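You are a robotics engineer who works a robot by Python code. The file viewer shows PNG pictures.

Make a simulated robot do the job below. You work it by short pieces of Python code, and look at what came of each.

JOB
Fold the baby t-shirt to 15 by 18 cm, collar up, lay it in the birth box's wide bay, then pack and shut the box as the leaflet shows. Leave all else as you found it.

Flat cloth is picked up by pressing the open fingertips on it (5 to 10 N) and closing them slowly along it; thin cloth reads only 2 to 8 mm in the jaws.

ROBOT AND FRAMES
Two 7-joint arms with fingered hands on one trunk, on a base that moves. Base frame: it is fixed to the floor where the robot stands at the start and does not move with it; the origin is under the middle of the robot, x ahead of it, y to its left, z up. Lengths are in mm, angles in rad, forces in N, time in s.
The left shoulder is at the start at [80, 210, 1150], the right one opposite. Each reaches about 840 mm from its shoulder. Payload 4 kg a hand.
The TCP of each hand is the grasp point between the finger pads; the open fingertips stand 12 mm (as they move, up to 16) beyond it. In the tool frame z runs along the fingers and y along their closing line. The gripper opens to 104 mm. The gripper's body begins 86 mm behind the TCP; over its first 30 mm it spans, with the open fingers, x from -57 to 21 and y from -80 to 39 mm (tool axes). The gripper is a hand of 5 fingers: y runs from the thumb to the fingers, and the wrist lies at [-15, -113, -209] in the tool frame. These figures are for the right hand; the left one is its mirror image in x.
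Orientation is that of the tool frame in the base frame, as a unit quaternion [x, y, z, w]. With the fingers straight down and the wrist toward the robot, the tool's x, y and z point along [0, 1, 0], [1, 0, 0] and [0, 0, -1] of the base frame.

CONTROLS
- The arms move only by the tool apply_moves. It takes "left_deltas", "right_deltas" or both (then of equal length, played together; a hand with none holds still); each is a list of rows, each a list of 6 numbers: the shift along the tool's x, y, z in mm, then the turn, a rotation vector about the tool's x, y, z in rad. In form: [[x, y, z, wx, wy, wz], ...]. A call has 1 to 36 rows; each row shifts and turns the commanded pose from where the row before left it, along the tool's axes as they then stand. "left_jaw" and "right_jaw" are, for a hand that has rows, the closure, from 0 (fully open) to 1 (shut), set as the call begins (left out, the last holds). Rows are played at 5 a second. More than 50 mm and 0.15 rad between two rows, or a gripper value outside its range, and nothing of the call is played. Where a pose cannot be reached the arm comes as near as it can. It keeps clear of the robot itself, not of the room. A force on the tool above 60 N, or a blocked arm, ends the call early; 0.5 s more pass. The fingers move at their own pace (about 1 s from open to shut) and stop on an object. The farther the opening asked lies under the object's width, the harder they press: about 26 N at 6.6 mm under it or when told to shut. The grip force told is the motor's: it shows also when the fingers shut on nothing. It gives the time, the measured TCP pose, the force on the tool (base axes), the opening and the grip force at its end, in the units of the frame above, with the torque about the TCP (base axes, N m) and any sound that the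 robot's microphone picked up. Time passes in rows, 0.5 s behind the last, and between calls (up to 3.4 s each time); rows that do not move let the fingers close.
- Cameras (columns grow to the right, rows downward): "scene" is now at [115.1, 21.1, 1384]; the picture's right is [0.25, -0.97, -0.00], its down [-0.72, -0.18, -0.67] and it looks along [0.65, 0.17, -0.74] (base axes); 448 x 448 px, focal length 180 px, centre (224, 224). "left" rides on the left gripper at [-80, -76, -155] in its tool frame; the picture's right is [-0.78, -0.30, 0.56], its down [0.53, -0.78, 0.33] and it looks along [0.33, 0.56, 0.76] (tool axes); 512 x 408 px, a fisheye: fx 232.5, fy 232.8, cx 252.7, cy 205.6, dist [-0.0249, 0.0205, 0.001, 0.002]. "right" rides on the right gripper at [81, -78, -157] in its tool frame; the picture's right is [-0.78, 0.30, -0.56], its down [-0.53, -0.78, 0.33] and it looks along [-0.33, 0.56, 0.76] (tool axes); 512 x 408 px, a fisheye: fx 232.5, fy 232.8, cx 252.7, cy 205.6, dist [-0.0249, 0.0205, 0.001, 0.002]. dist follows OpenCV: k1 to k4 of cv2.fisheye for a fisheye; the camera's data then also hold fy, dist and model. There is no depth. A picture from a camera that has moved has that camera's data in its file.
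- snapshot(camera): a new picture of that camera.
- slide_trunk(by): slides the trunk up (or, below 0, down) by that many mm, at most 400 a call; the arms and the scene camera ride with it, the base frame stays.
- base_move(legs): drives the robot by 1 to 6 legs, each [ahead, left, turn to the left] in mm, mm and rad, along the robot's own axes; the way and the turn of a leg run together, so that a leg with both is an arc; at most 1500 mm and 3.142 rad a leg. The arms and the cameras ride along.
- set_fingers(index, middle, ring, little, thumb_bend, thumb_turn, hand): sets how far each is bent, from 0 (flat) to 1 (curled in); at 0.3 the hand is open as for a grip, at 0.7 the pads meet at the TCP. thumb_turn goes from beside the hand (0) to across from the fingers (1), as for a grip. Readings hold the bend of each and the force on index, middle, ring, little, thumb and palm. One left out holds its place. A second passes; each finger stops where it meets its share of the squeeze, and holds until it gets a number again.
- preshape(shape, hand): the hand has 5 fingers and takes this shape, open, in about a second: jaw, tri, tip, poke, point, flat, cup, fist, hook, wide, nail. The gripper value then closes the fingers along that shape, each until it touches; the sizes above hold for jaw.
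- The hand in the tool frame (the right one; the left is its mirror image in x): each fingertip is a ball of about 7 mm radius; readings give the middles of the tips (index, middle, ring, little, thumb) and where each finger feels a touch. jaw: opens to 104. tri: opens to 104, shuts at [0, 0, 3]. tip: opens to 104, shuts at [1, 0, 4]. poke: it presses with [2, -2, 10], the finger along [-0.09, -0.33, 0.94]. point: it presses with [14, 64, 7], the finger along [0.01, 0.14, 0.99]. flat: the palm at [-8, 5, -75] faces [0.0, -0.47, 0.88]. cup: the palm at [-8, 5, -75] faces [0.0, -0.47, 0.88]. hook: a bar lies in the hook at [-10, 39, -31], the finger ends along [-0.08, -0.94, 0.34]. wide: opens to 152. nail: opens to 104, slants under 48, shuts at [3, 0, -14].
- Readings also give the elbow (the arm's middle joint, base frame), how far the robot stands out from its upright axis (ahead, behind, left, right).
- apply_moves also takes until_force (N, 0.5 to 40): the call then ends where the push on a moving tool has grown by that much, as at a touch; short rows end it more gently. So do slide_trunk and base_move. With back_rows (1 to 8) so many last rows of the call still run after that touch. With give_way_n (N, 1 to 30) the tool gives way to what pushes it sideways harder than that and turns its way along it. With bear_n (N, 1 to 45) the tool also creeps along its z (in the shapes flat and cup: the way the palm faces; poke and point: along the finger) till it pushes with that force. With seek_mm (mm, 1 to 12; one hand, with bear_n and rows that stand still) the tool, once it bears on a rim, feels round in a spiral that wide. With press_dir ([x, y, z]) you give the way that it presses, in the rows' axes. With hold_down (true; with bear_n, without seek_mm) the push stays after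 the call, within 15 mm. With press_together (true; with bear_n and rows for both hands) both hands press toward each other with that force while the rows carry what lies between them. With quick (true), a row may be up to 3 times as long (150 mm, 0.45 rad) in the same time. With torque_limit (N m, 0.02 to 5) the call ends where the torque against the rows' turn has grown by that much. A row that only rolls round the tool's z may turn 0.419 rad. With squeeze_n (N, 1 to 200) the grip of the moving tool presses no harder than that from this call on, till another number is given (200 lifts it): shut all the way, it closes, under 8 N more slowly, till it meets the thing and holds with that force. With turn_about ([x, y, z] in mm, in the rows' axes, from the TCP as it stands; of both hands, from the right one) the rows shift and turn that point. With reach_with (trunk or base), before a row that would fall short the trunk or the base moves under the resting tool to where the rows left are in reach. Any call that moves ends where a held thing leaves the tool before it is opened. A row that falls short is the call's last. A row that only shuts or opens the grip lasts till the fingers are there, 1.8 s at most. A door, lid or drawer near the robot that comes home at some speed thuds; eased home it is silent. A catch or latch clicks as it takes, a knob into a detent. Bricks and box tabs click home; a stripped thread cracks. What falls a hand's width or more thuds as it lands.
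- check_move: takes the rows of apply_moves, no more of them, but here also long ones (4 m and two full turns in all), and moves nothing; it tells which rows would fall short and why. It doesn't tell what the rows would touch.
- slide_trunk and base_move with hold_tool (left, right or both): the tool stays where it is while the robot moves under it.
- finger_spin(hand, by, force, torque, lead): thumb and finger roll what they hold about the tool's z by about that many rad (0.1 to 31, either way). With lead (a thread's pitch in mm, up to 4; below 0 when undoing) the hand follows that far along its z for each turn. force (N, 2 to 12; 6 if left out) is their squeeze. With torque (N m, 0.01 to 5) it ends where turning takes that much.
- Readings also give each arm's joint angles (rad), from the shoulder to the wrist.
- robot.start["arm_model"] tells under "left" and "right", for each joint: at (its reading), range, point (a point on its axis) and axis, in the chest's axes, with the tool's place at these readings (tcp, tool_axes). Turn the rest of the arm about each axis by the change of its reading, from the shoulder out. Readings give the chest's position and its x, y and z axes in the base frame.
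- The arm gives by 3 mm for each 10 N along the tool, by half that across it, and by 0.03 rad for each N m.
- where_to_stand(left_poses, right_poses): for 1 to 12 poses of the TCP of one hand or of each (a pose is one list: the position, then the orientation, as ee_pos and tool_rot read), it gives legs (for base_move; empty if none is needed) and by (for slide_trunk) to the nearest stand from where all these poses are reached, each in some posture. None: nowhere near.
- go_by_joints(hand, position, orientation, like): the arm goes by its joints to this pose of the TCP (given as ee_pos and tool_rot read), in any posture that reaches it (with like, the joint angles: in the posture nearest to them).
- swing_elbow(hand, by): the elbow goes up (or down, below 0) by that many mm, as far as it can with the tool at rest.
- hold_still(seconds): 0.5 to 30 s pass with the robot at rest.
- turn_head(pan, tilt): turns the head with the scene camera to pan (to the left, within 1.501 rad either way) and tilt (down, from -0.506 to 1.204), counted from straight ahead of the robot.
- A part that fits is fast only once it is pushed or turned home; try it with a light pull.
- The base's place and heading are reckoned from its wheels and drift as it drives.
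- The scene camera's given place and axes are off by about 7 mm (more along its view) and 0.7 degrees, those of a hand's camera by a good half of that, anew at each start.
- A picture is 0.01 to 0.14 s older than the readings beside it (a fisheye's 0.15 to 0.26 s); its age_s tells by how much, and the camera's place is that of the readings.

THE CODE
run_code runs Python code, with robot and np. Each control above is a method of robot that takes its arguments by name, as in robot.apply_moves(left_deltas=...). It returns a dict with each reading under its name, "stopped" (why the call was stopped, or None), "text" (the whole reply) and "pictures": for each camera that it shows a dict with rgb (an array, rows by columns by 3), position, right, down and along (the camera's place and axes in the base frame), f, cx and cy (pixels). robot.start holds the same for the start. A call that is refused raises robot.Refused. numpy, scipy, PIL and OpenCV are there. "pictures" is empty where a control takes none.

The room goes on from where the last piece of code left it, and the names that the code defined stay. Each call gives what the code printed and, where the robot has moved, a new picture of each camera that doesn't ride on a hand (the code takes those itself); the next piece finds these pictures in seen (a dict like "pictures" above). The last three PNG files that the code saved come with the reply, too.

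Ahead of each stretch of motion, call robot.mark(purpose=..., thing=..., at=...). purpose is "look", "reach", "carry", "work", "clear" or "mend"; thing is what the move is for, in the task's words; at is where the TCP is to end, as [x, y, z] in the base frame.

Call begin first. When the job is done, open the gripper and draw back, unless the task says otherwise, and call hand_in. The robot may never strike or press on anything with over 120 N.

Request:
begin()

```text
The code runs in /workdir/runs/start0.
clock: 0.0
left_ee_pos: [394.8, 424.0, 991.3]
left_tool_rot: [0.707, 0.707, -0.001, -0.001]
left_contact_force: [0.3, 0.4, -0.6]
left_moment: [0.01, 0.01, 0.02]
left_finger_gap: 103.6
left_grasp_force: 0.1
left_shape: jaw
left_bend: [0.3, 0.3, 0.3, 0.3, 0.3, 0.97]
left_finger forces: [0.1, 0.0, 0.1, 0.0, 0.0, 0.0]
left_fingertips: [[-6.9, 58.3, 3.4], [11.1, 58.2, 4.1], [28.1, 59.8, 0.5], [42.8, 57.7, -19.3], [0.0, -58.9, 2.5]]
left_joint angles: [1.162, 0.815, -0.374, 1.929, 0.829, -2.012, -0.201]
left_elbow: [153.8, 403.6, 930.7]
right_ee_pos: [521.1, -388.8, 1013.5]
right_tool_rot: [0.707, 0.707, -0.001, -0.001]
right_contact_force: [0.3, 0.2, 0.7]
right_moment: [-0.02, -0.05, -0.02]
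right_finger_gap: 103.2
right_grasp_force: 0.1
right_shape: jaw
right_bend: [0.3, 0.3, 0.3, 0.3, 0.3, 0.97]
right_finger forces: [0.1, 0.0, 0.1, 0.1, 0.0, 0.0]
right_fingertips: [[6.2, 57.8, 3.0], [-11.2, 58.8, 3.9], [-27.5, 59.4, 0.3], [-43.7, 57.4, -19.4], [0.5, -58.9, 2.3]]
right_joint angles: [0.899, 1.038, -0.503, 1.611, 0.737, -1.81, -0.021]
right_elbow: [230.7, -410.6, 979.0]
trunk travel left (down, up): [-525.0, 315.0]
robot x, y, heading: [-0.0, -2.5, -0.002]
stands out: [598.0, 270.0, 487.0, 476.0]
chest position: [3.2, 0.3, 1150.2]
chest axes: [[1.0, 0.0, -0.0022], [0.0, 1.0, -0.0001], [0.0022, 0.0001, 1.0]]
head pan, tilt: [0.251, 0.831]
at 0 s; pictures: scene
```

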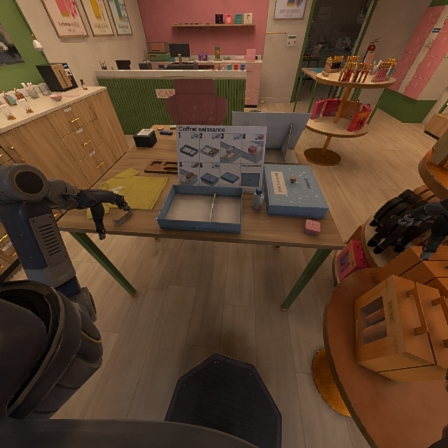

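```python
from PIL import Image
import cv2, os
print(robot.start.keys())
print(robot.start['arm_model'])
def save(p,name,scale=2,crop=None):
    im=Image.fromarray(np.asarray(p['rgb']).astype(np.uint8))
    if crop: im=im.crop(crop)
    im=im.resize((int(im.width*scale),int(im.height*scale)),Image.LANCZOS)
    im.save(name)
s=robot.snapshot(camera='scene'); print(s.keys()); print(s['text'])
P0=s['pictures']['scene']
print({k:v for k,v in P0.items() if k!='rgb'})
save(P0,'a.png',4.5,(60,100,340,260))
L0=robot.snapshot(camera='left')['pictures']['left']; R0=robot.snapshot(camera='right')['pictures']['right']
save(L0,'l.png'); save(R0,'r.png')
print({k:v for k,v in L0.items() if k!='rgb'})
```

```text
dict_keys(['stopped', 'text', 'clock', 'left_ee_pos', 'left_tool_rot', 'left_contact_force', 'left_moment', 'left_finger_gap', 'left_grasp_force', 'left_shape', 'left_bend', 'left_finger forces', 'left_fingertips', 'left_joint angles', 'left_elbow', 'right_ee_pos', 'right_tool_rot', 'right_contact_force', 'right_moment', 'right_finger_gap', 'right_grasp_force', 'right_shape', 'right_bend', 'right_finger forces', 'right_fingertips', 'right_joint angles', 'right_elbow', 'trunk travel left (down, up)', 'robot x, y, heading', 'stands out', 'chest position', 'chest axes', 'head pan, tilt', 'pictures', 'arm_model'])
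{'left': {'at': [1.16274, 0.81472, -0.3728, 1.92911, 0.82973, -2.01254, -0.20019], 'range': [[-1.8675, 1.8675], [-1.15192, 2.16421], [-2.56563, 2.56563], [0.03491, 2.56563], [-2.86234, 2.86234], [-2.00713, 2.00713], [-3.00197, 3.00197]], 'point': [[77.3, 209.9, 70.3], [77.4, 209.9, 0.3], [103.6, 270.0, -61.4], [152.8, 401.4, -218.9], [186.2, 403.1, -126.7], [277.4, 439.7, 52.0], [319.8, 439.7, -3.8]], 'axis': [[-0.0022, -0.0001, 1.0], [0.9179, -0.3968, 0.002], [-0.2902, -0.6678, 0.6854], [0.7563, -0.5989, -0.2633], [-0.4474, -0.1797, -0.8761], [0.1584, -0.98, 0.1202], [-0.6045, 0.0, 0.7966]], 'slides': [False, False, False, False, False, False, False], 'tcp': [391.6, 424.8, -156.9], 'tool_axes': [[0.0, 1.0, 0.0001], [1.0, 0.0, 0.0033], [0.0033, 0.0001, -1.0]]}, 'right': {'at': [0.89815, 1.0376, -0.50353, 1.61076, 0.73635, -1.81008, -0.02059], 'range': [[-1.8675, 1.8675], [-1.15192, 2.16421], [-2.56563, 2.56563], [0.03491, 2.56563], [-2.86234, 2.86234], [-2.00713, 2.00713], [-3.00197, 3.00197]], 'point': [[77.3, -210.1, 70.3], [77.4, -210.1, 0.3], [125.8, -270.7, -45.4], [225.7, -411.2, -167.0], [275.0, -399.7, -83.0], [403.8, -403.9, 75.2], [446.0, -403.9, 19.4]], 'axis': [[0.0022, 0.0001, -1.0], [-0.7822, -0.6231, -0.0018], [0.5377, -0.6736, -0.5071], [-0.5332, -0.7376, 0.4143], [0.6311, -0.0207, 0.7754], [-0.0167, -0.9998, -0.0132], [0.6038, 0.0004, -0.7971]], 'slides': [False, False, False, False, False, False, False], 'tcp': [517.8, -388.8, -133.8], 'tool_axes': [[0.0003, 1.0, 0.0007], [1.0, -0.0003, 0.0025], [0.0025, 0.0007, -1.0]]}}
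dict_keys(['stopped', 'text', 'taken', 'pictures'])
taken
{'position': array([ 115.1,   21.1, 1384. ]), 'right': array([ 2.481e-01, -9.687e-01, -5.000e-04]), 'down': array([-0.7166, -0.1832, -0.673 ]), 'along': array([ 0.6519,  0.1673, -0.7396]), 'f': 180.0, 'cx': 224.0, 'cy': 224.0, 'age_s': 0.094}
{'position': array([ 320.1,  344.5, 1145.9]), 'right': array([-0.2972, -0.7749, -0.5578]), 'down': array([-0.7769,  0.5358, -0.3305]), 'along': array([ 0.5551,  0.3351, -0.7614]), 'f': 232.5, 'cx': 252.7, 'cy': 205.6, 'fy': 232.8, 'dist': array([-0.0249,  0.0205,  0.001 ,  0.002 ]), 'model': 'fisheye', 'age_s': 0.18}
at 0 s; pictures: a.png, l.png, r.png
```

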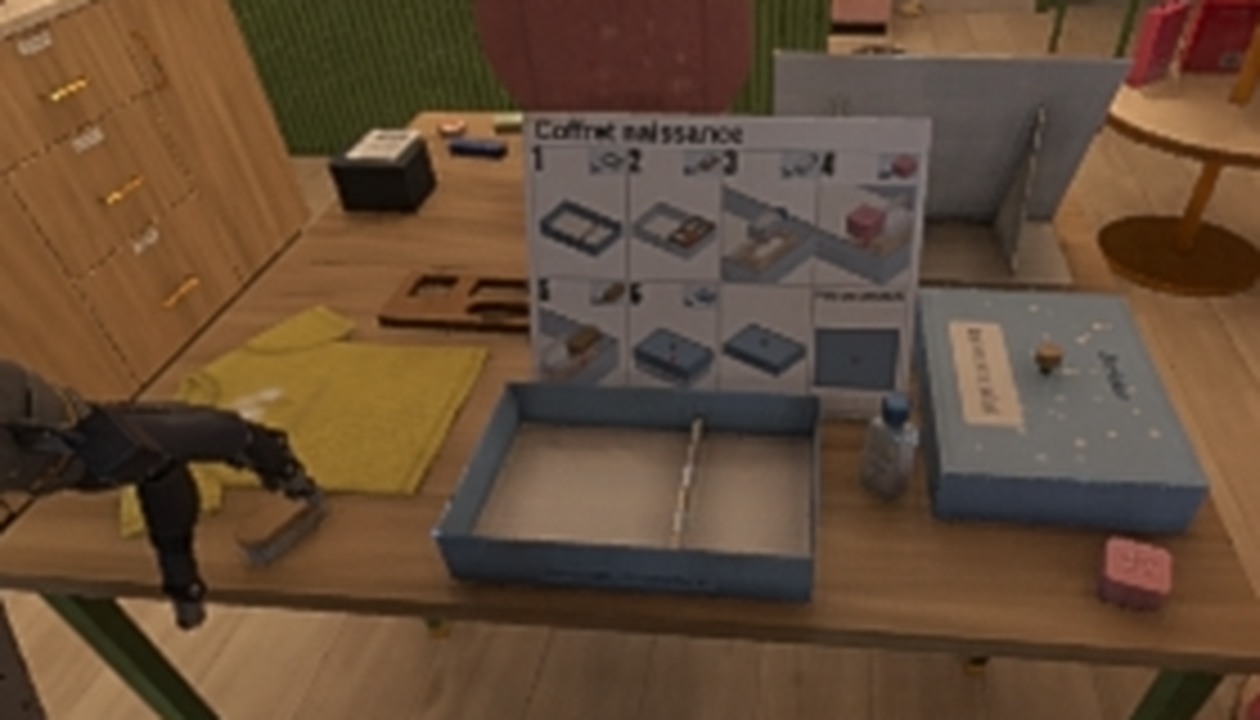

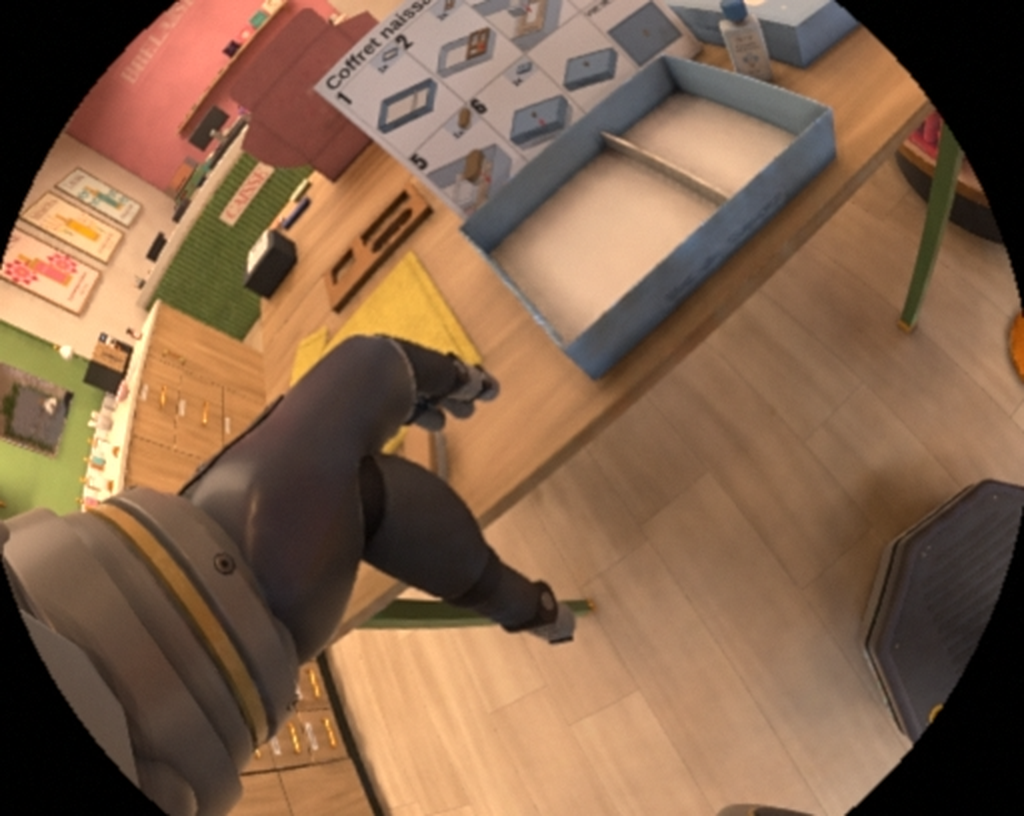

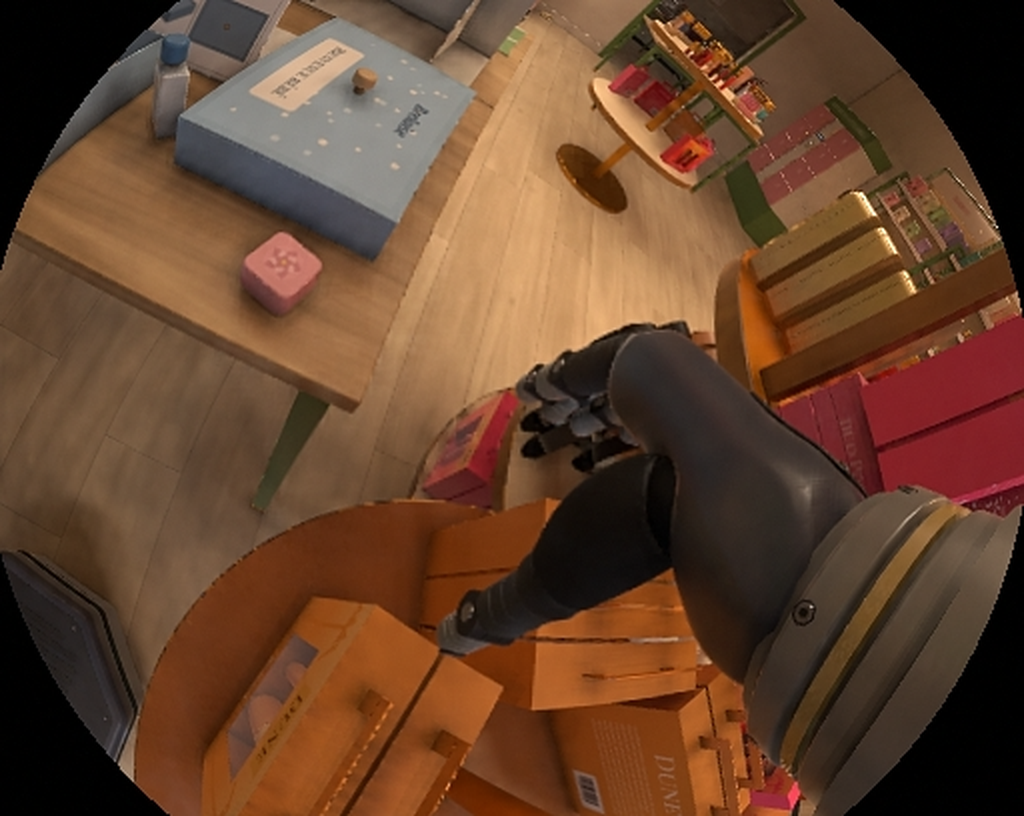

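```python
from scipy.spatial.transform import Rotation as Rot
from scipy.optimize import least_squares
from PIL import ImageDraw
np.set_printoptions(precision=3,suppress=True,linewidth=160)
def camR(p):
    R=np.stack([p['right'],p['down'],p['along']]).astype(float)
    u,s,vt=np.linalg.svd(R); return u@vt
def proj(p,X):
    X=np.asarray(X,float); sh=X.shape[:-1]; X=X.reshape(-1,3)
    c=(X-p['position'])@camR(p).T
    if p.get('model')=='fisheye':
        r=np.hypot(c[:,0],c[:,1])+1e-12; th=np.arctan2(r,c[:,2]); k=p['dist']
        td=th*(1+k[0]*th**2+k[1]*th**4+k[2]*th**6+k[3]*th**8)
        uv=np.stack([p['f']*td*c[:,0]/r+p['cx'],p['fy']*td*c[:,1]/r+p['cy']],1)
    else:
        z=np.where(c[:,2]>1,c[:,2],1e-6)
        uv=np.stack([p['f']*c[:,0]/z+p['cx'],p['f']*c[:,1]/z+p['cy']],1)
    return uv.reshape(sh+(2,))
def ray(p,u,v):
    if p.get('model')=='fisheye':
        x=(u-p['cx'])/p['f']; y=(v-p['cy'])/p['fy']; td=np.hypot(x,y)+1e-12; th=td; k=p['dist']
        for _ in range(30):
            th=th-(th*(1+k[0]*th**2+k[1]*th**4+k[2]*th**6+k[3]*th**8)-td)/(1+3*k[0]*th**2+5*k[1]*th**4+7*k[2]*th**6+9*k[3]*th**8)
        d=np.array([np.sin(th)*x/td,np.sin(th)*y/td,np.cos(th)])
    else:
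        d=np.array([(u-p['cx'])/p['f'],(v-p['cy'])/p['f'],1]); d/=np.linalg.norm(d)
    return camR(p).T@d
def hit(p,u,v,z):
    d=ray(p,u,v); return p['position']+d*(z-p['position'][2])/d[2]
def tri(*obs):
    A=np.zeros((3,3));b=np.zeros(3)
    for p,u,v in obs:
        d=ray(p,u,v);M=np.eye(3)-np.outer(d,d);A+=M;b+=M@p['position']
    X=np.linalg.solve(A,b)
    return X,[float(np.round(np.linalg.norm(proj(p,X)-[u,v]),1)) for p,u,v in obs]
def snap(cam,n=6):
    ps=[robot.snapshot(camera=cam)['pictures'][cam] for i in range(n)]
    p=dict(ps[-1]); p['rgb']=np.mean([q['rgb'].astype(float) for q in ps],0); return p
def plane(p,O,ex,ey,w,h,res):
    a,b=np.meshgrid(np.arange(w)*res,np.arange(h)*res)
    X=np.asarray(O,float)+a[...,None]*np.asarray(ex,float)+b[...,None]*np.asarray(ey,float)
    uv=proj(p,X).astype(np.float32)
    return np.clip(cv2.remap(np.asarray(p['rgb']).astype(np.float32),uv[...,0],uv[...,1],cv2.INTER_CUBIC),0,255)
def top(p,z,xr,yr,res,name,grid=50,gain=1.2,polys=()):
    w=int((yr[1]-yr[0])/res);h=int((xr[1]-xr[0])/res)
    im=Image.fromarray(np.clip(plane(p,[xr[1],yr[1],z],[0,-1,0],[-1,0,0],w,h,res)*gain,0,255).astype(np.uint8))
    d=ImageDraw.Draw(im,'RGBA')
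    if grid:
        for x in range(int(np.ceil(xr[0]/grid))*grid,int(xr[1])+1,grid):
            r=(xr[1]-x)/res; d.line([(0,r),(w,r)],fill=(0,255,255,60)); d.text((2,r-11),str(x),fill=(255,255,255,255))
        for y in range(int(np.ceil(yr[0]/grid))*grid,int(yr[1])+1,grid):
            c=(yr[1]-y)/res; d.line([(c,0),(c,h)],fill=(0,255,255,60)); d.text((c+2,2),str(y),fill=(255,255,255,255))
    for pl in polys:
        d.line([((yr[1]-q[1])/res,(xr[1]-q[0])/res) for q in pl],fill=(255,0,0,200))
    if name: im.save(name)
    return im
def zoom(p,name,box,scale,gain=1.2,step=10,pts=(),lines=()):
    a=np.clip(np.asarray(p['rgb']).astype(float)*gain,0,255).astype(np.uint8)
    im=Image.fromarray(a).crop(box); im=im.resize((int(im.width*scale),int(im.height*scale)),Image.BICUBIC)
    d=ImageDraw.Draw(im,'RGBA')
    f=lambda u,v:((u-box[0]+.5)*scale,(v-box[1]+.5)*scale)
    if step:
        for u in range(-(-box[0]//step)*step,box[2],step):
            c=f(u,0)[0]; d.line([(c,0),(c,im.height)],fill=(0,255,255,45)); d.text((c+2,1),str(u),fill=(255,255,0,255))
        for v in range(-(-box[1]//step)*step,box[3],step):
            r=f(0,v)[1]; d.line([(0,r),(im.width,r)],fill=(0,255,255,45)); d.text((1,r+1),str(v),fill=(255,255,0,255))
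    for X in pts:
        c,r=f(*proj(p,X)); d.ellipse([c-3,r-3,c+3,r+3],outline=(255,0,0,255))
    for pl in lines:
        pl=np.asarray(pl,float); pp=np.concatenate([np.linspace(pl[i],pl[i+1],12) for i in range(len(pl)-1)])
        d.line([f(*q) for q in proj(p,pp)],fill=(255,0,0,170))
    if name: im.save(name)
    return im
P0=snap('scene',12);L0=snap('left',8);R0=snap('right',8)
zoom(P0,'a.png',(150,115,290,240),9,gain=1.4)
zoom(L0,'l.png',(150,0,440,200),4.5,step=20,gain=1.1)
zoom(R0,'r.png',(0,0,260,220),4.5,step=20)
```

```text
at 0 s; pictures: a.png, l.png, r.png
```

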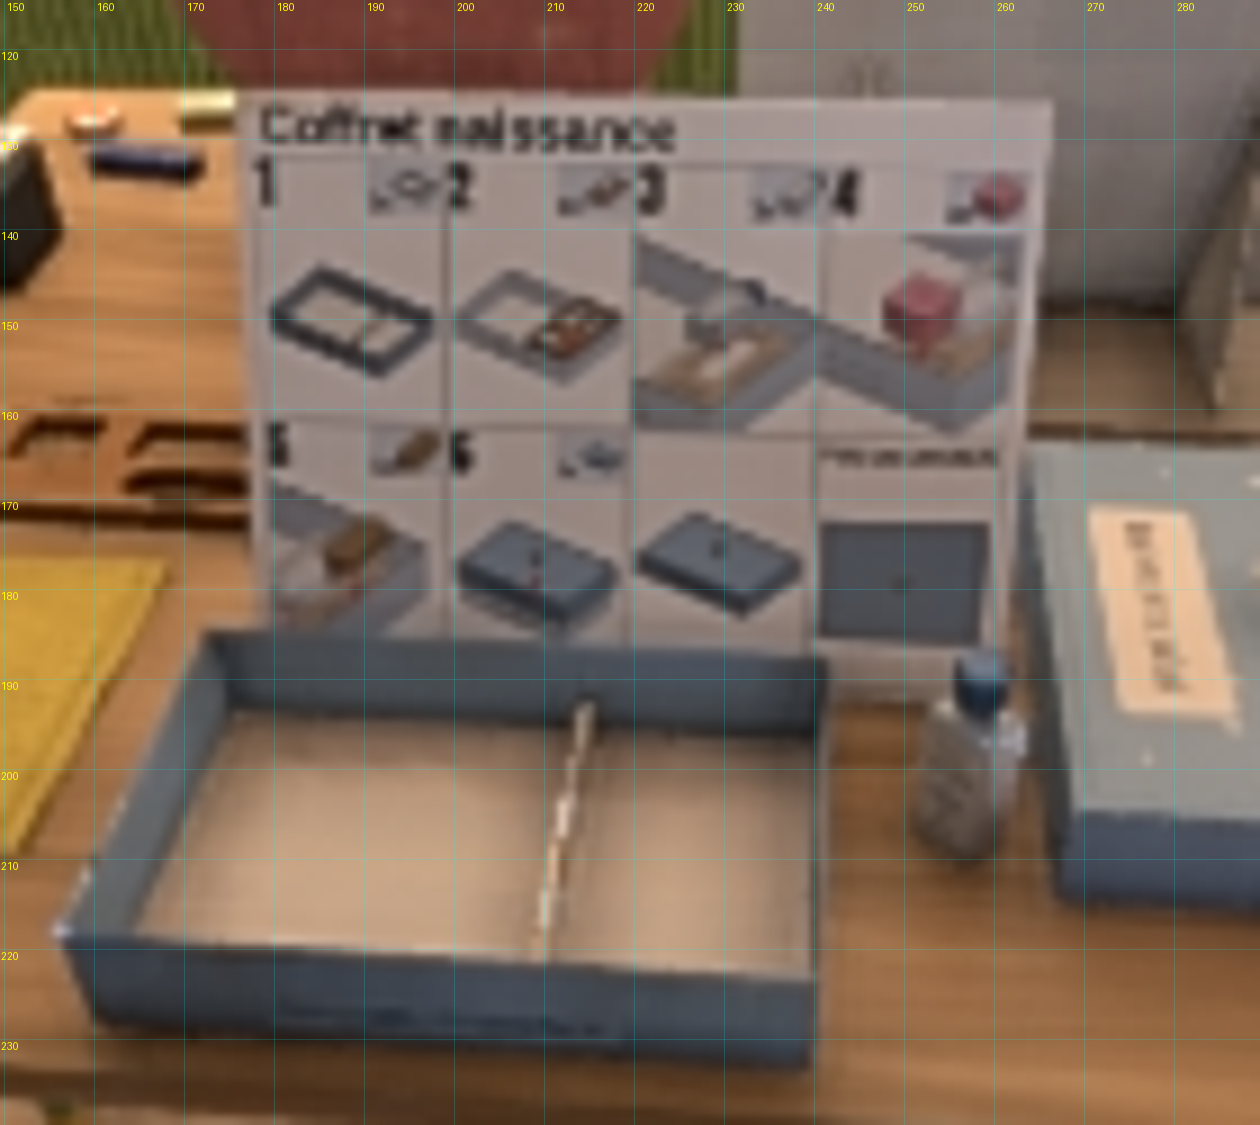

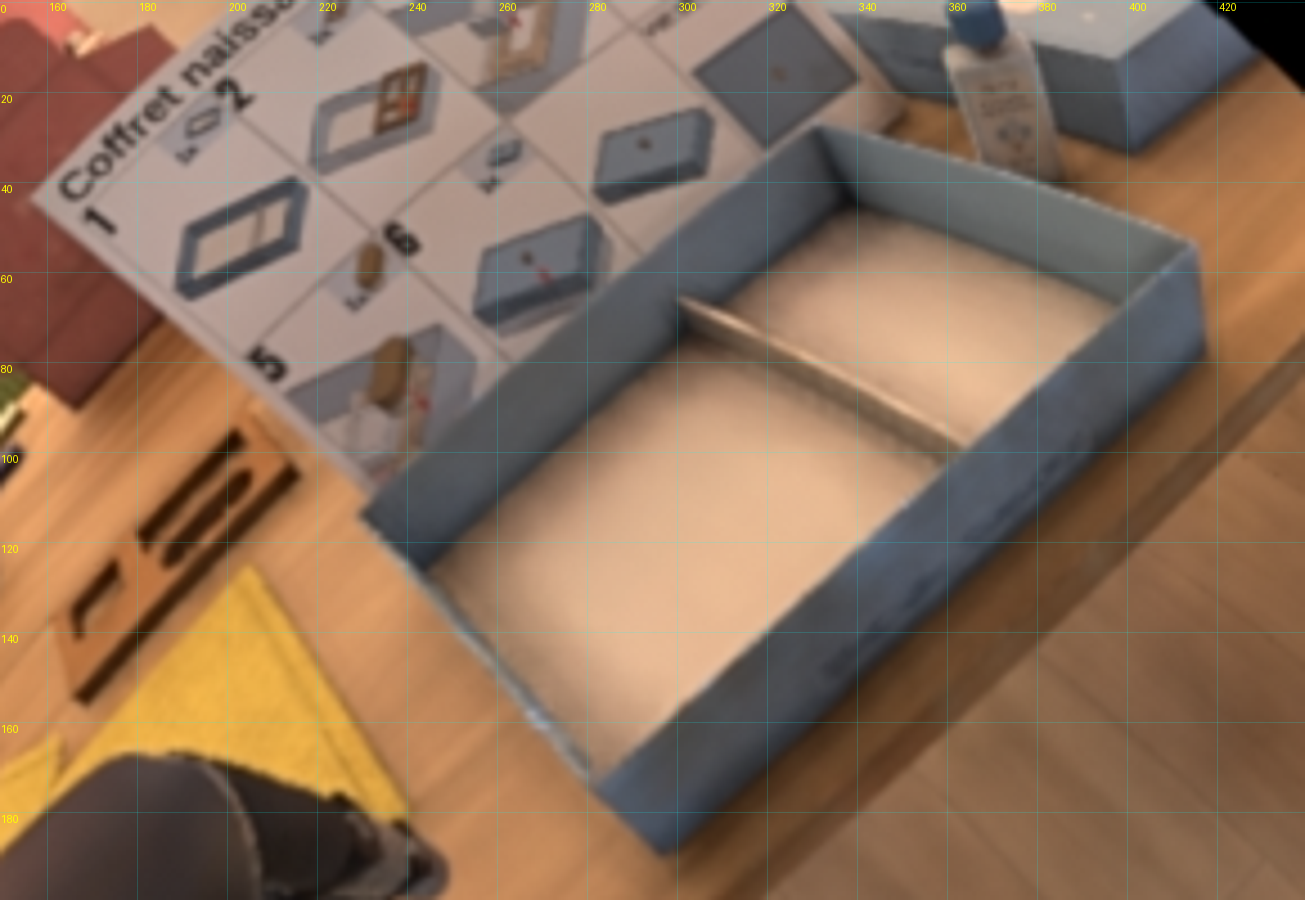

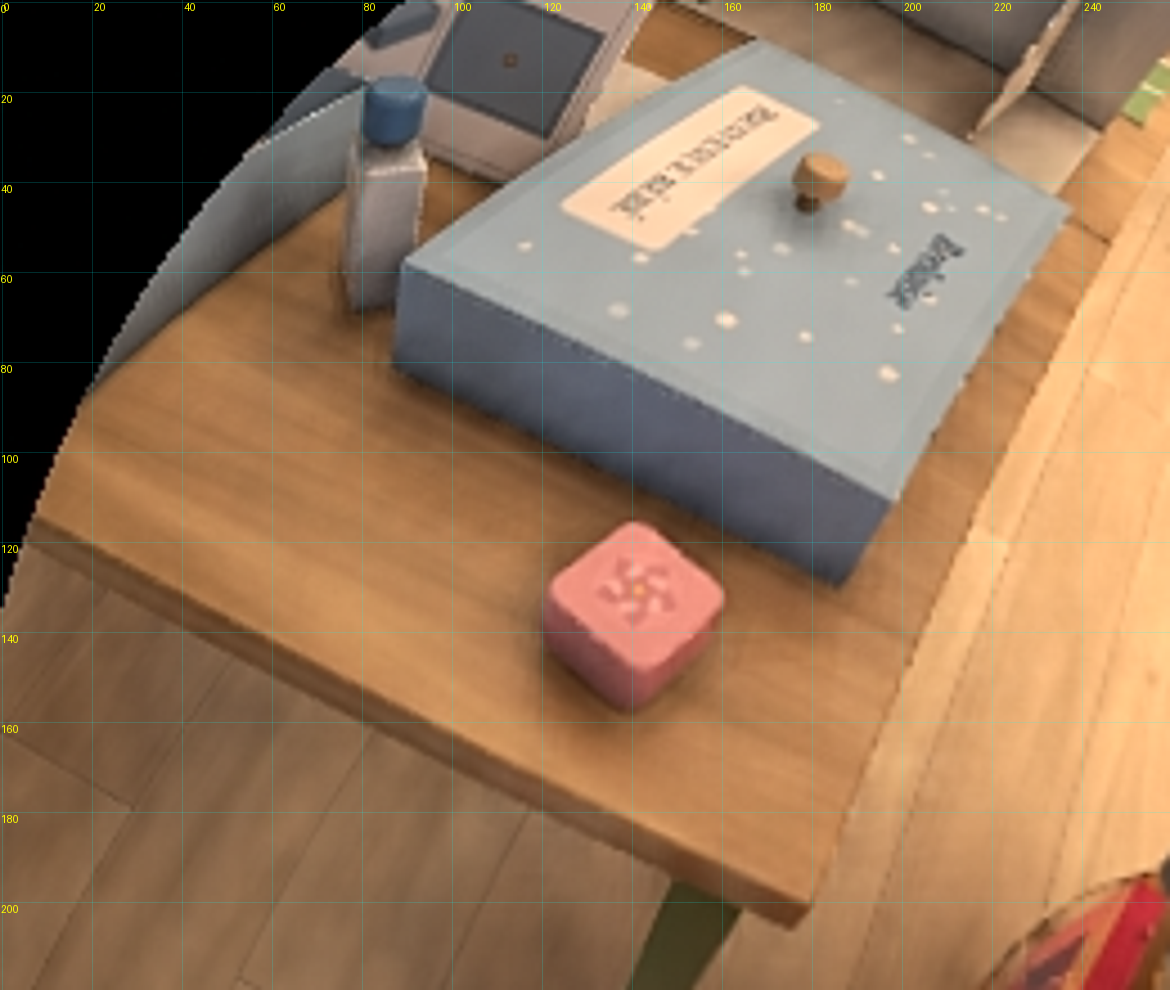

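```python
print('box near-left bottom',tri((P0,160,228),(L0,297,189.5)))
print('box near-left top',tri((P0,155.7,217.8),(L0,282,175.5)))
print('box near-right top',tri((P0,240.2,223.5),(L0,415.3,53.5)))
print('box near-right bot',tri((P0,239.5,233),(L0,417.5,78)))
print('box far-right top',tri((P0,241.5,187.5),(L0,331,27.3)))
print('box far-left top',tri((P0,172,184.5),(L0,229,113.5)))
print('shirt corner',tri((P0,168.3,177),(L0,204.5,124.7)))
print('lid nl top',tri((P0,269,204.5),(L0,397.5,12),(R0,89,57.3)))
print('lid nl bot',tri((P0,267,214.5),(L0,401,33.5),(R0,86.5,80.5)))
print('leaflet tl',tri((P0,175.7,124.3),(L0,156,43.5)))
print('bottle cap',tri((P0,258.5,188.5),(R0,87.5,19.5)))
zoom(P0,'a.png',(70,120,200,240),9,gain=1.4)
zoom(P0,'b.png',(240,100,370,260),7,gain=1.4)
```

```text
box near-left bottom (array([528.826, 401.5  , 819.897]), [0.8, 2.0])
box near-left top (array([523.581, 399.527, 883.988]), [0.4, 1.0])
box near-right top (array([587.453,  77.357, 871.131]), [0.4, 1.0])
box near-right bot (array([588.967,  76.539, 810.954]), [0.3, 0.6])
box far-right top (array([814.432, 115.147, 871.419]), [0.2, 0.4])
box far-left top (array([737.038, 432.252, 887.41 ]), [0.5, 1.0])
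shirt corner (array([865.451, 528.619, 832.374]), [0.6, 1.1])
lid nl top (array([726.004, -21.757, 871.925]), [0.5, 0.4, 0.7])
lid nl bot (array([726.51 , -21.627, 811.849]), [0.6, 0.9, 0.4])
leaflet tl (array([ 929.003,  459.12 , 1079.989]), [0.0, 0.1])
bottle cap (array([764.661,  34.882, 916.687]), [0.3, 0.7])
at 0 s; pictures: a.png, b.png
```

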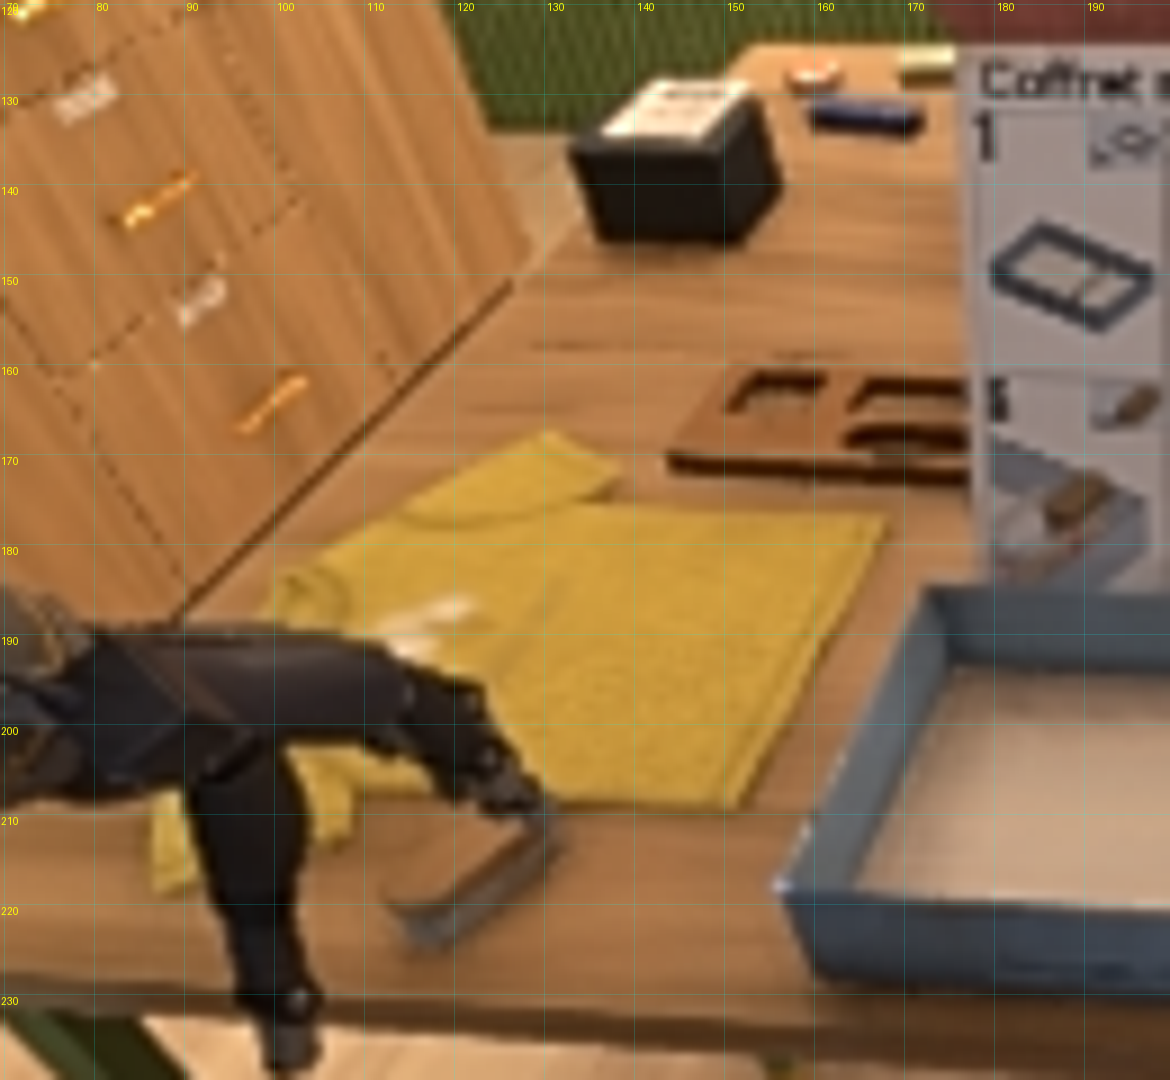

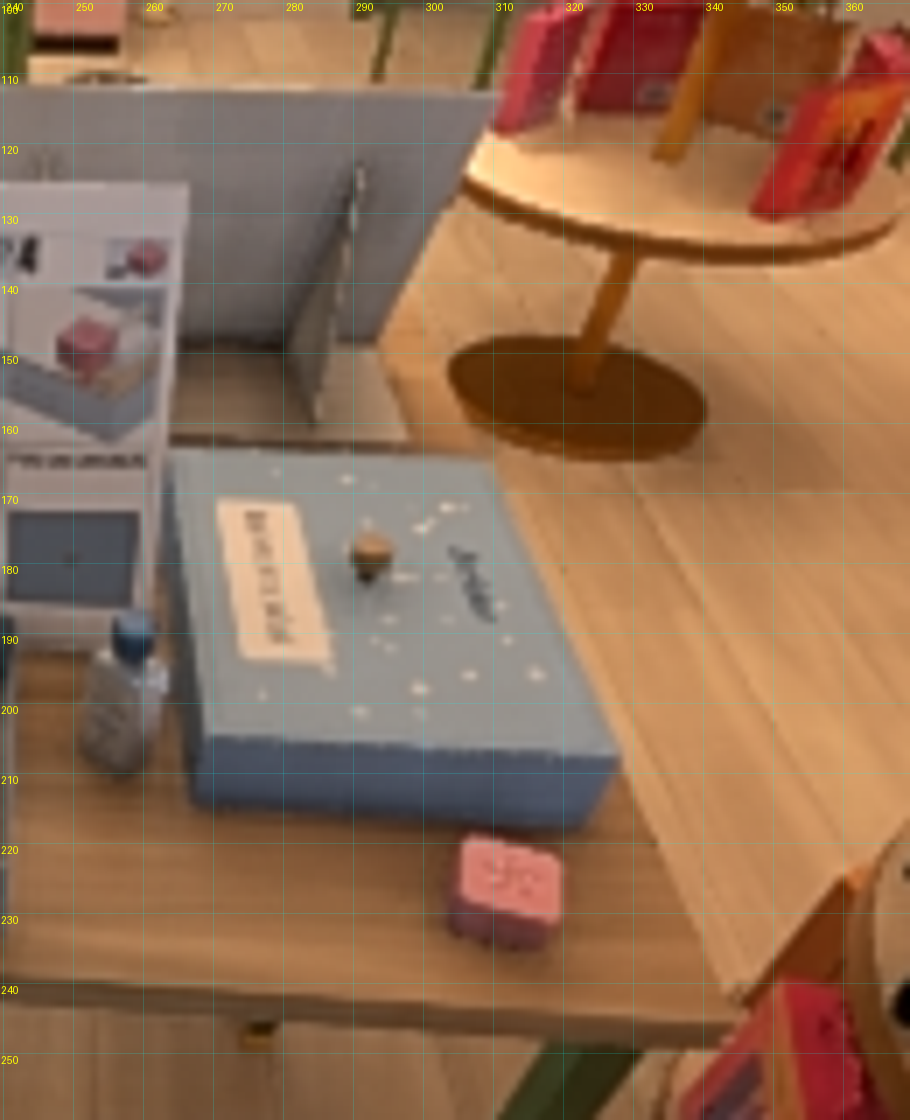

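```python
top(P0,815,(380,1350),(-400,1000),1.0,'a.png',grid=100,gain=1.4)
print(tri((P0,240.5,172.5),(L0,304,16),(R0,103.5,0.5)))
A=tri((P0,259.5,172.7),(R0,133,7.3));print(A)
B=tri((P0,258.3,186),(L0,340,16.5),(R0,121,30));print(B)
C=tri((P0,240,185.3),(L0,319,32),(R0,93.5,19.5));print(C)
print(tri((P0,249.3,179.3),(L0,322.5,16),(R0,112.7,13)))
print('knob',tri((P0,291,177.7),(R0,182.3,36.5)))
print('soap',tri((P0,311,224.7),(R0,141.3,130.7)))
print('table corner',tri((P0,345,246),(R0,179,200.5)))
```

```text
(array([902.093, 133.496, 892.812]), [1.0, 1.6, 2.2])
(array([919.651,  46.359, 897.956]), [0.2, 0.4])
(array([888.769,  40.193, 843.647]), [0.6, 0.8, 0.3])
(array([872.245, 128.092, 843.514]), [0.8, 1.3, 0.8])
(array([895.322,  87.621, 870.198]), [0.7, 0.6, 0.8])
knob (array([ 934.09 , -107.745,  886.814]), [0.5, 0.9])
soap (array([ 687.417, -203.431,  831.299]), [0.0, 0.1])
table corner (array([ 625.318, -331.537,  810.968]), [0.2, 0.4])
at 0 s; pictures: a.png
```

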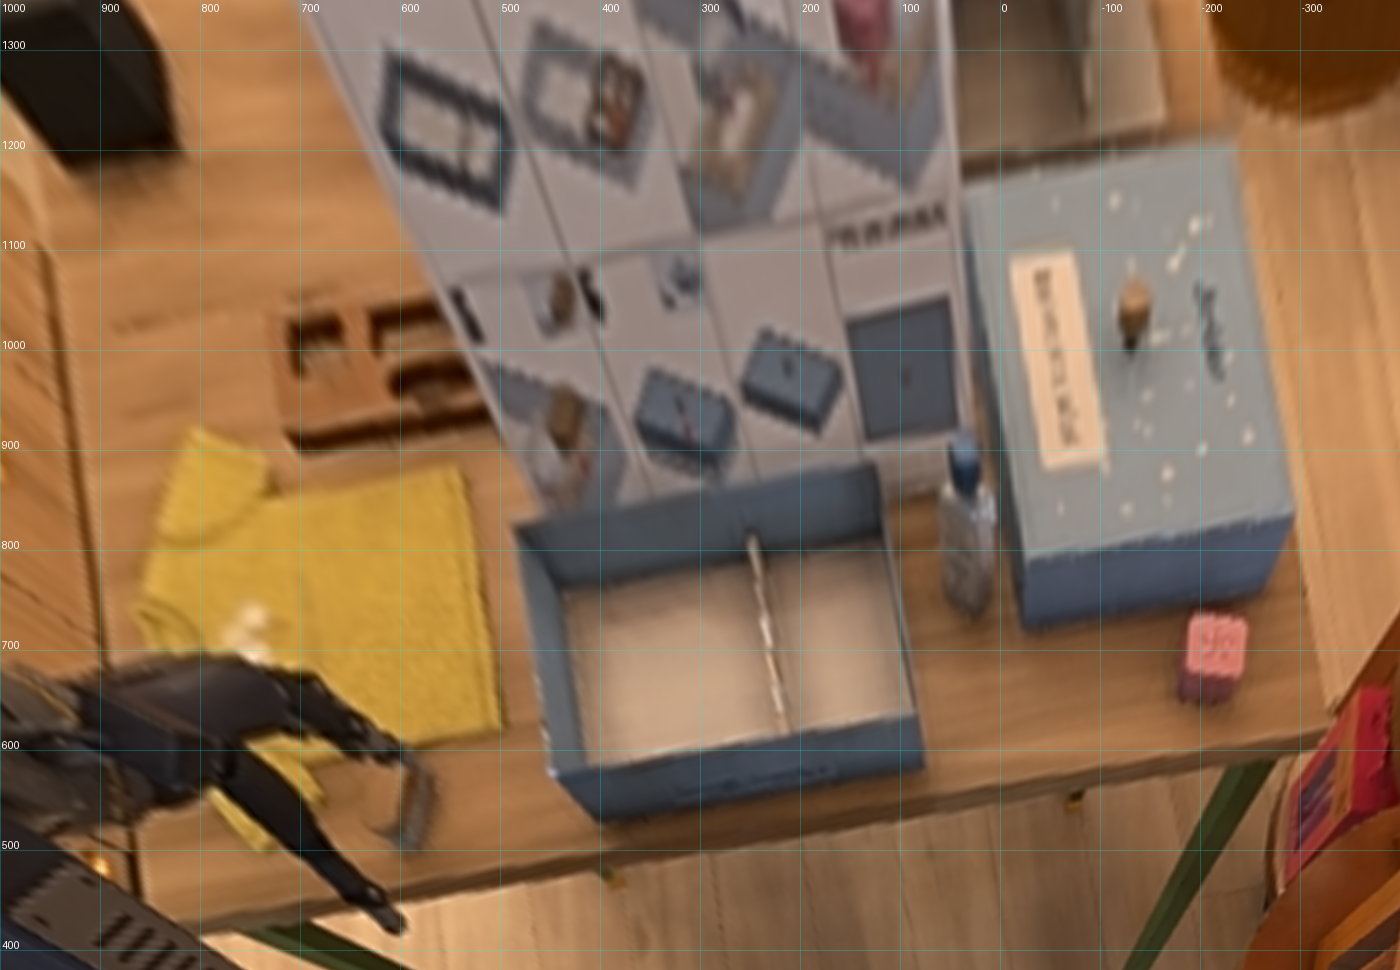

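```python
print('left foot',hit(P0,133,293,0), tri((P0,133,293),(L0,295,302)))
print('right foot',hit(P0,285,308,0), tri((P0,285,308),(L0,453,163),(R0,130,255)))
print('far feet',hit(P0,156.5,238,0),hit(P0,277,249,0))
for z in (150,250,300): print('base front',z,hit(P0,215,354,z),hit(P0,177,380,z),hit(P0,258,368,z),hit(P0,166,415,z),hit(P0,281,420,z))
print('stand edge',tri((P0,333,295),(R0,150,268)))
print('cabinet foot',hit(P0,126,151,0),hit(P0,88,189,0),hit(P0,5,280,0))
zoom(P0,'a.png',(0,0,448,448),2.8,gain=1.6,step=40)
# rectify leaflet
TL=np.array([925,459,1076.]);
ex=np.array([0.185,-0.983,0]); ey=np.array([-0.47*0.983,-0.47*0.185,-0.883])
ims=[plane(p,TL-ex*15-ey*10,ex,ey,1100,800,0.42) for p in (P0,L0)]
Image.fromarray(np.clip(ims[1]*1.3,0,255).astype(np.uint8)).save('b.png')
```

```text
left foot [464.464 835.432  -0.   ] (array([476.474, 828.104,  -1.259]), [2.2, 2.6])
right foot [ 642.452 -302.57     0.   ] (array([ 655.251, -304.014,  -38.382]), [1.0, 2.8, 2.9])
far feet [994.51  923.637   0.   ] [1153.897 -217.023    0.   ]
base front 150 [237.878 105.12  150.   ] [ 83.444 265.051 150.   ] [ 236.25  -135.514  150.   ] [-44.862 263.112 150.   ] [  73.346 -262.902  150.   ]
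base front 250 [227.928  98.311 250.   ] [ 86.009 245.282 250.   ] [ 226.433 -122.823  250.   ] [-31.899 243.5   250.   ] [  76.729 -239.887  250.   ]
base front 300 [222.953  94.906 300.   ] [ 87.292 235.397 300.   ] [ 221.524 -116.477  300.   ] [-25.418 233.694 300.   ] [  78.421 -228.38   300.   ]
stand edge (array([ 533.165, -367.738,  582.126]), [1.3, 2.0])
cabinet foot [2510.951 2303.036    0.   ] [1488.563 2147.76     0.   ] [ 300.565 1902.016    0.   ]
at 0 s; pictures: a.png, b.png
```

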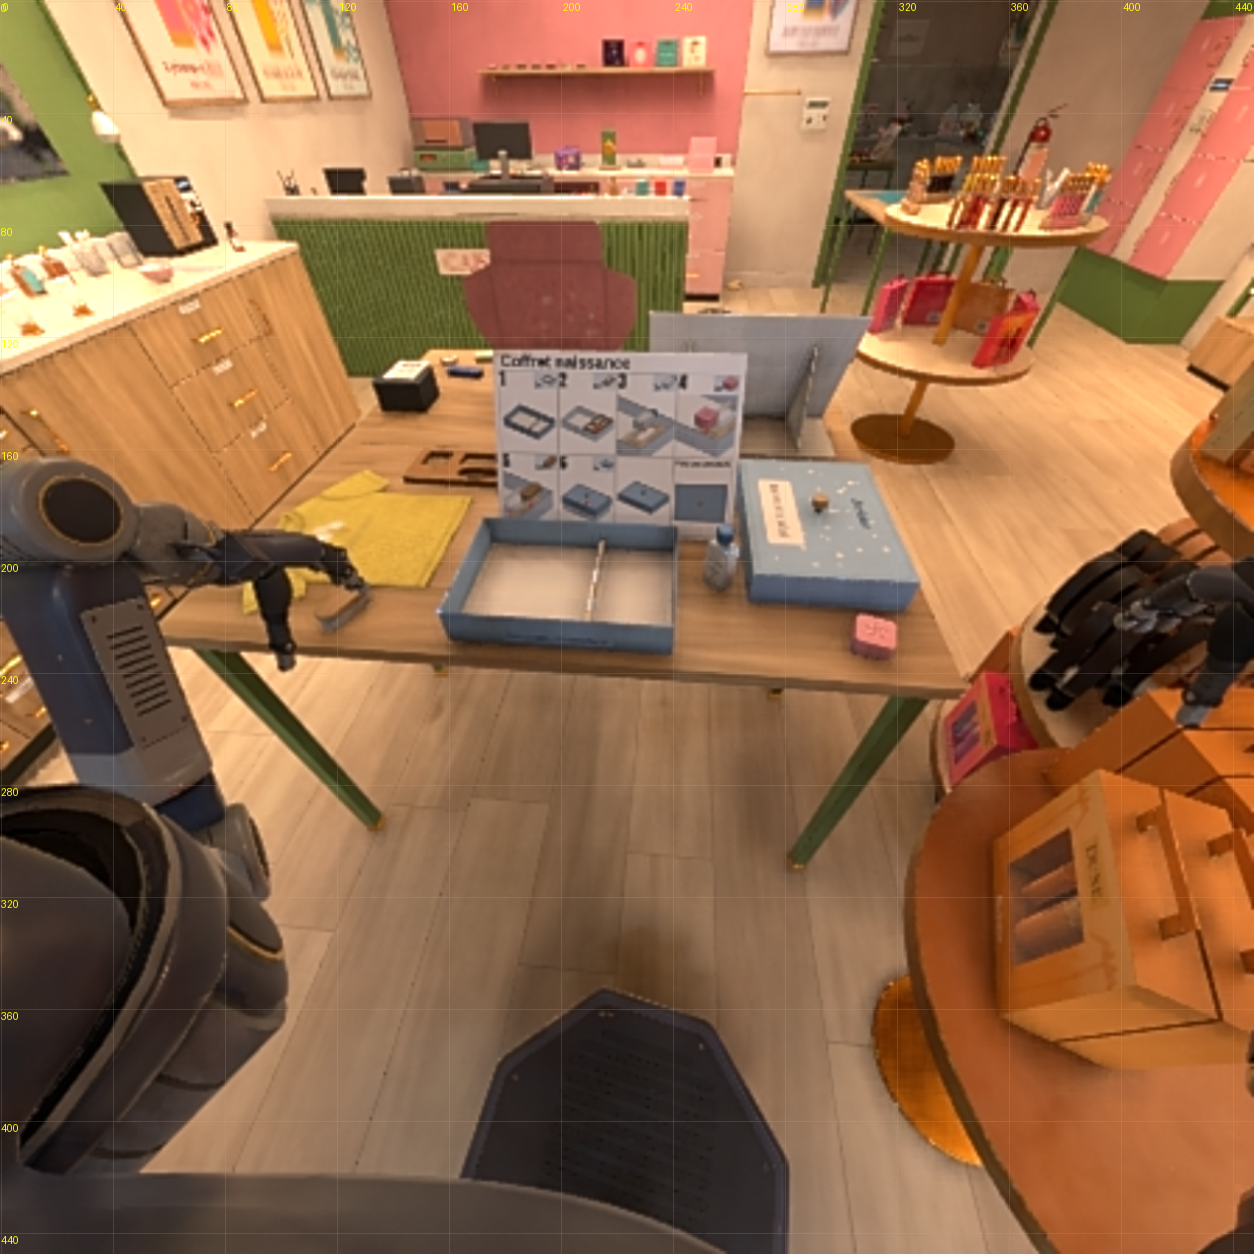

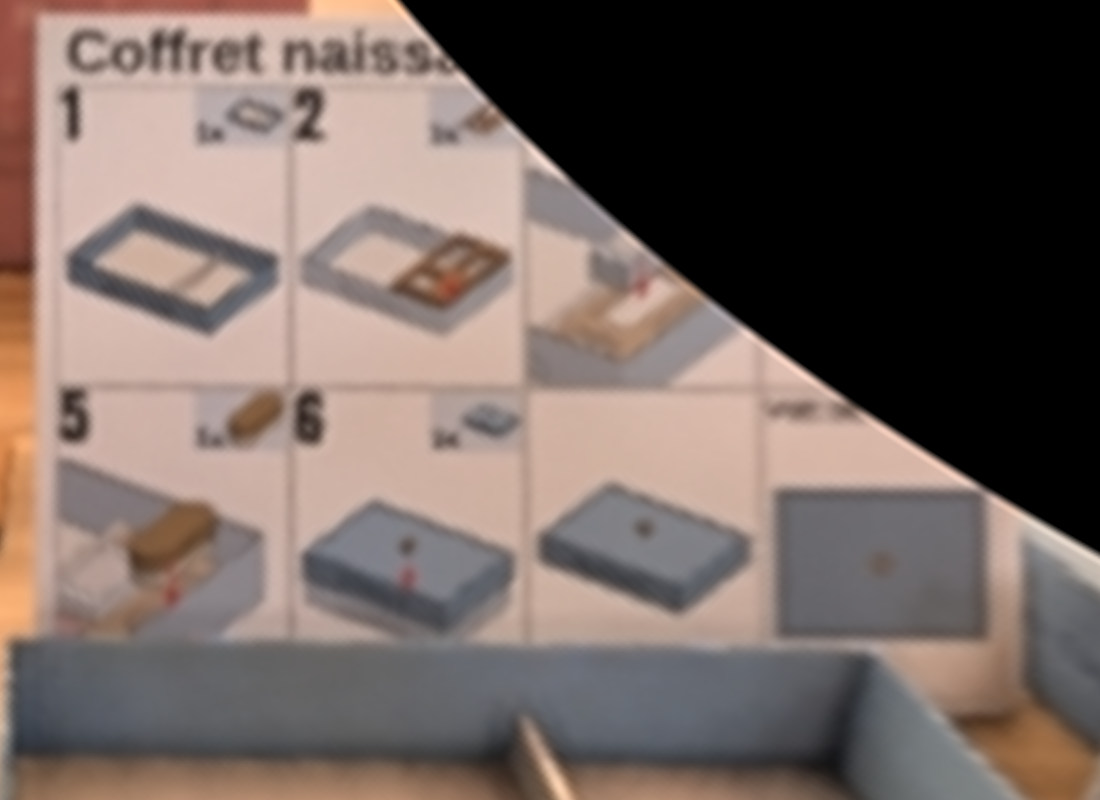

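```python
a=top(P0,0,(-400,1000),(-500,1500),2.5,None,grid=200,gain=1.5); b=top(L0,0,(-400,1000),(-500,1500),2.5,None,grid=200)
im=Image.new('RGB',(a.width*2,a.height)); im.paste(a,(0,0)); im.paste(b,(a.width,0)); im.save('a.png')
AM=robot.start['arm_model']
def fk(hand,q):
    m=AM[hand]; R=np.eye(3); t=np.zeros(3); pts=[];axs=[]
    for i in range(7):
        a=np.array(m['axis'][i]);a=a/np.linalg.norm(a); p=np.array(m['point'][i])
        pts.append(R@p+t); axs.append(R@a)
        Ri=Rot.from_rotvec(a*(q[i]-m['at'][i])).as_matrix()
        t=R@(p-Ri@p)+t; R=R@Ri
    return R@np.array(m['tcp'])+t, R@np.array(m['tool_axes']).T, np.array(pts), np.array(axs)
print(fk('left',AM['left']['at'])[:2])
print(robot.where_to_stand(left_poses=[[900,790,820,0.64,0.766,0,0],[520,730,820,0.64,0.766,0,0]],right_poses=[[870,550,820,0.64,0.766,0,0],[630,510,820,0.64,0.766,0,0],[650,320,830,0.64,0.766,0,0]]))
```

```text
(array([ 391.6,  424.8, -156.9]), array([[ 0.   ,  1.   ,  0.003],
       [ 1.   ,  0.   ,  0.   ],
       [ 0.   ,  0.003, -1.   ]]))
{'stopped': None, 'text': 'legs: [[375.0, 375.0, 0.0]]\nby: 0.0', 'legs': [[375.0, 375.0, 0.0]], 'by': 0.0, 'pictures': {}}
at 0 s; pictures: scene, a.png
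```

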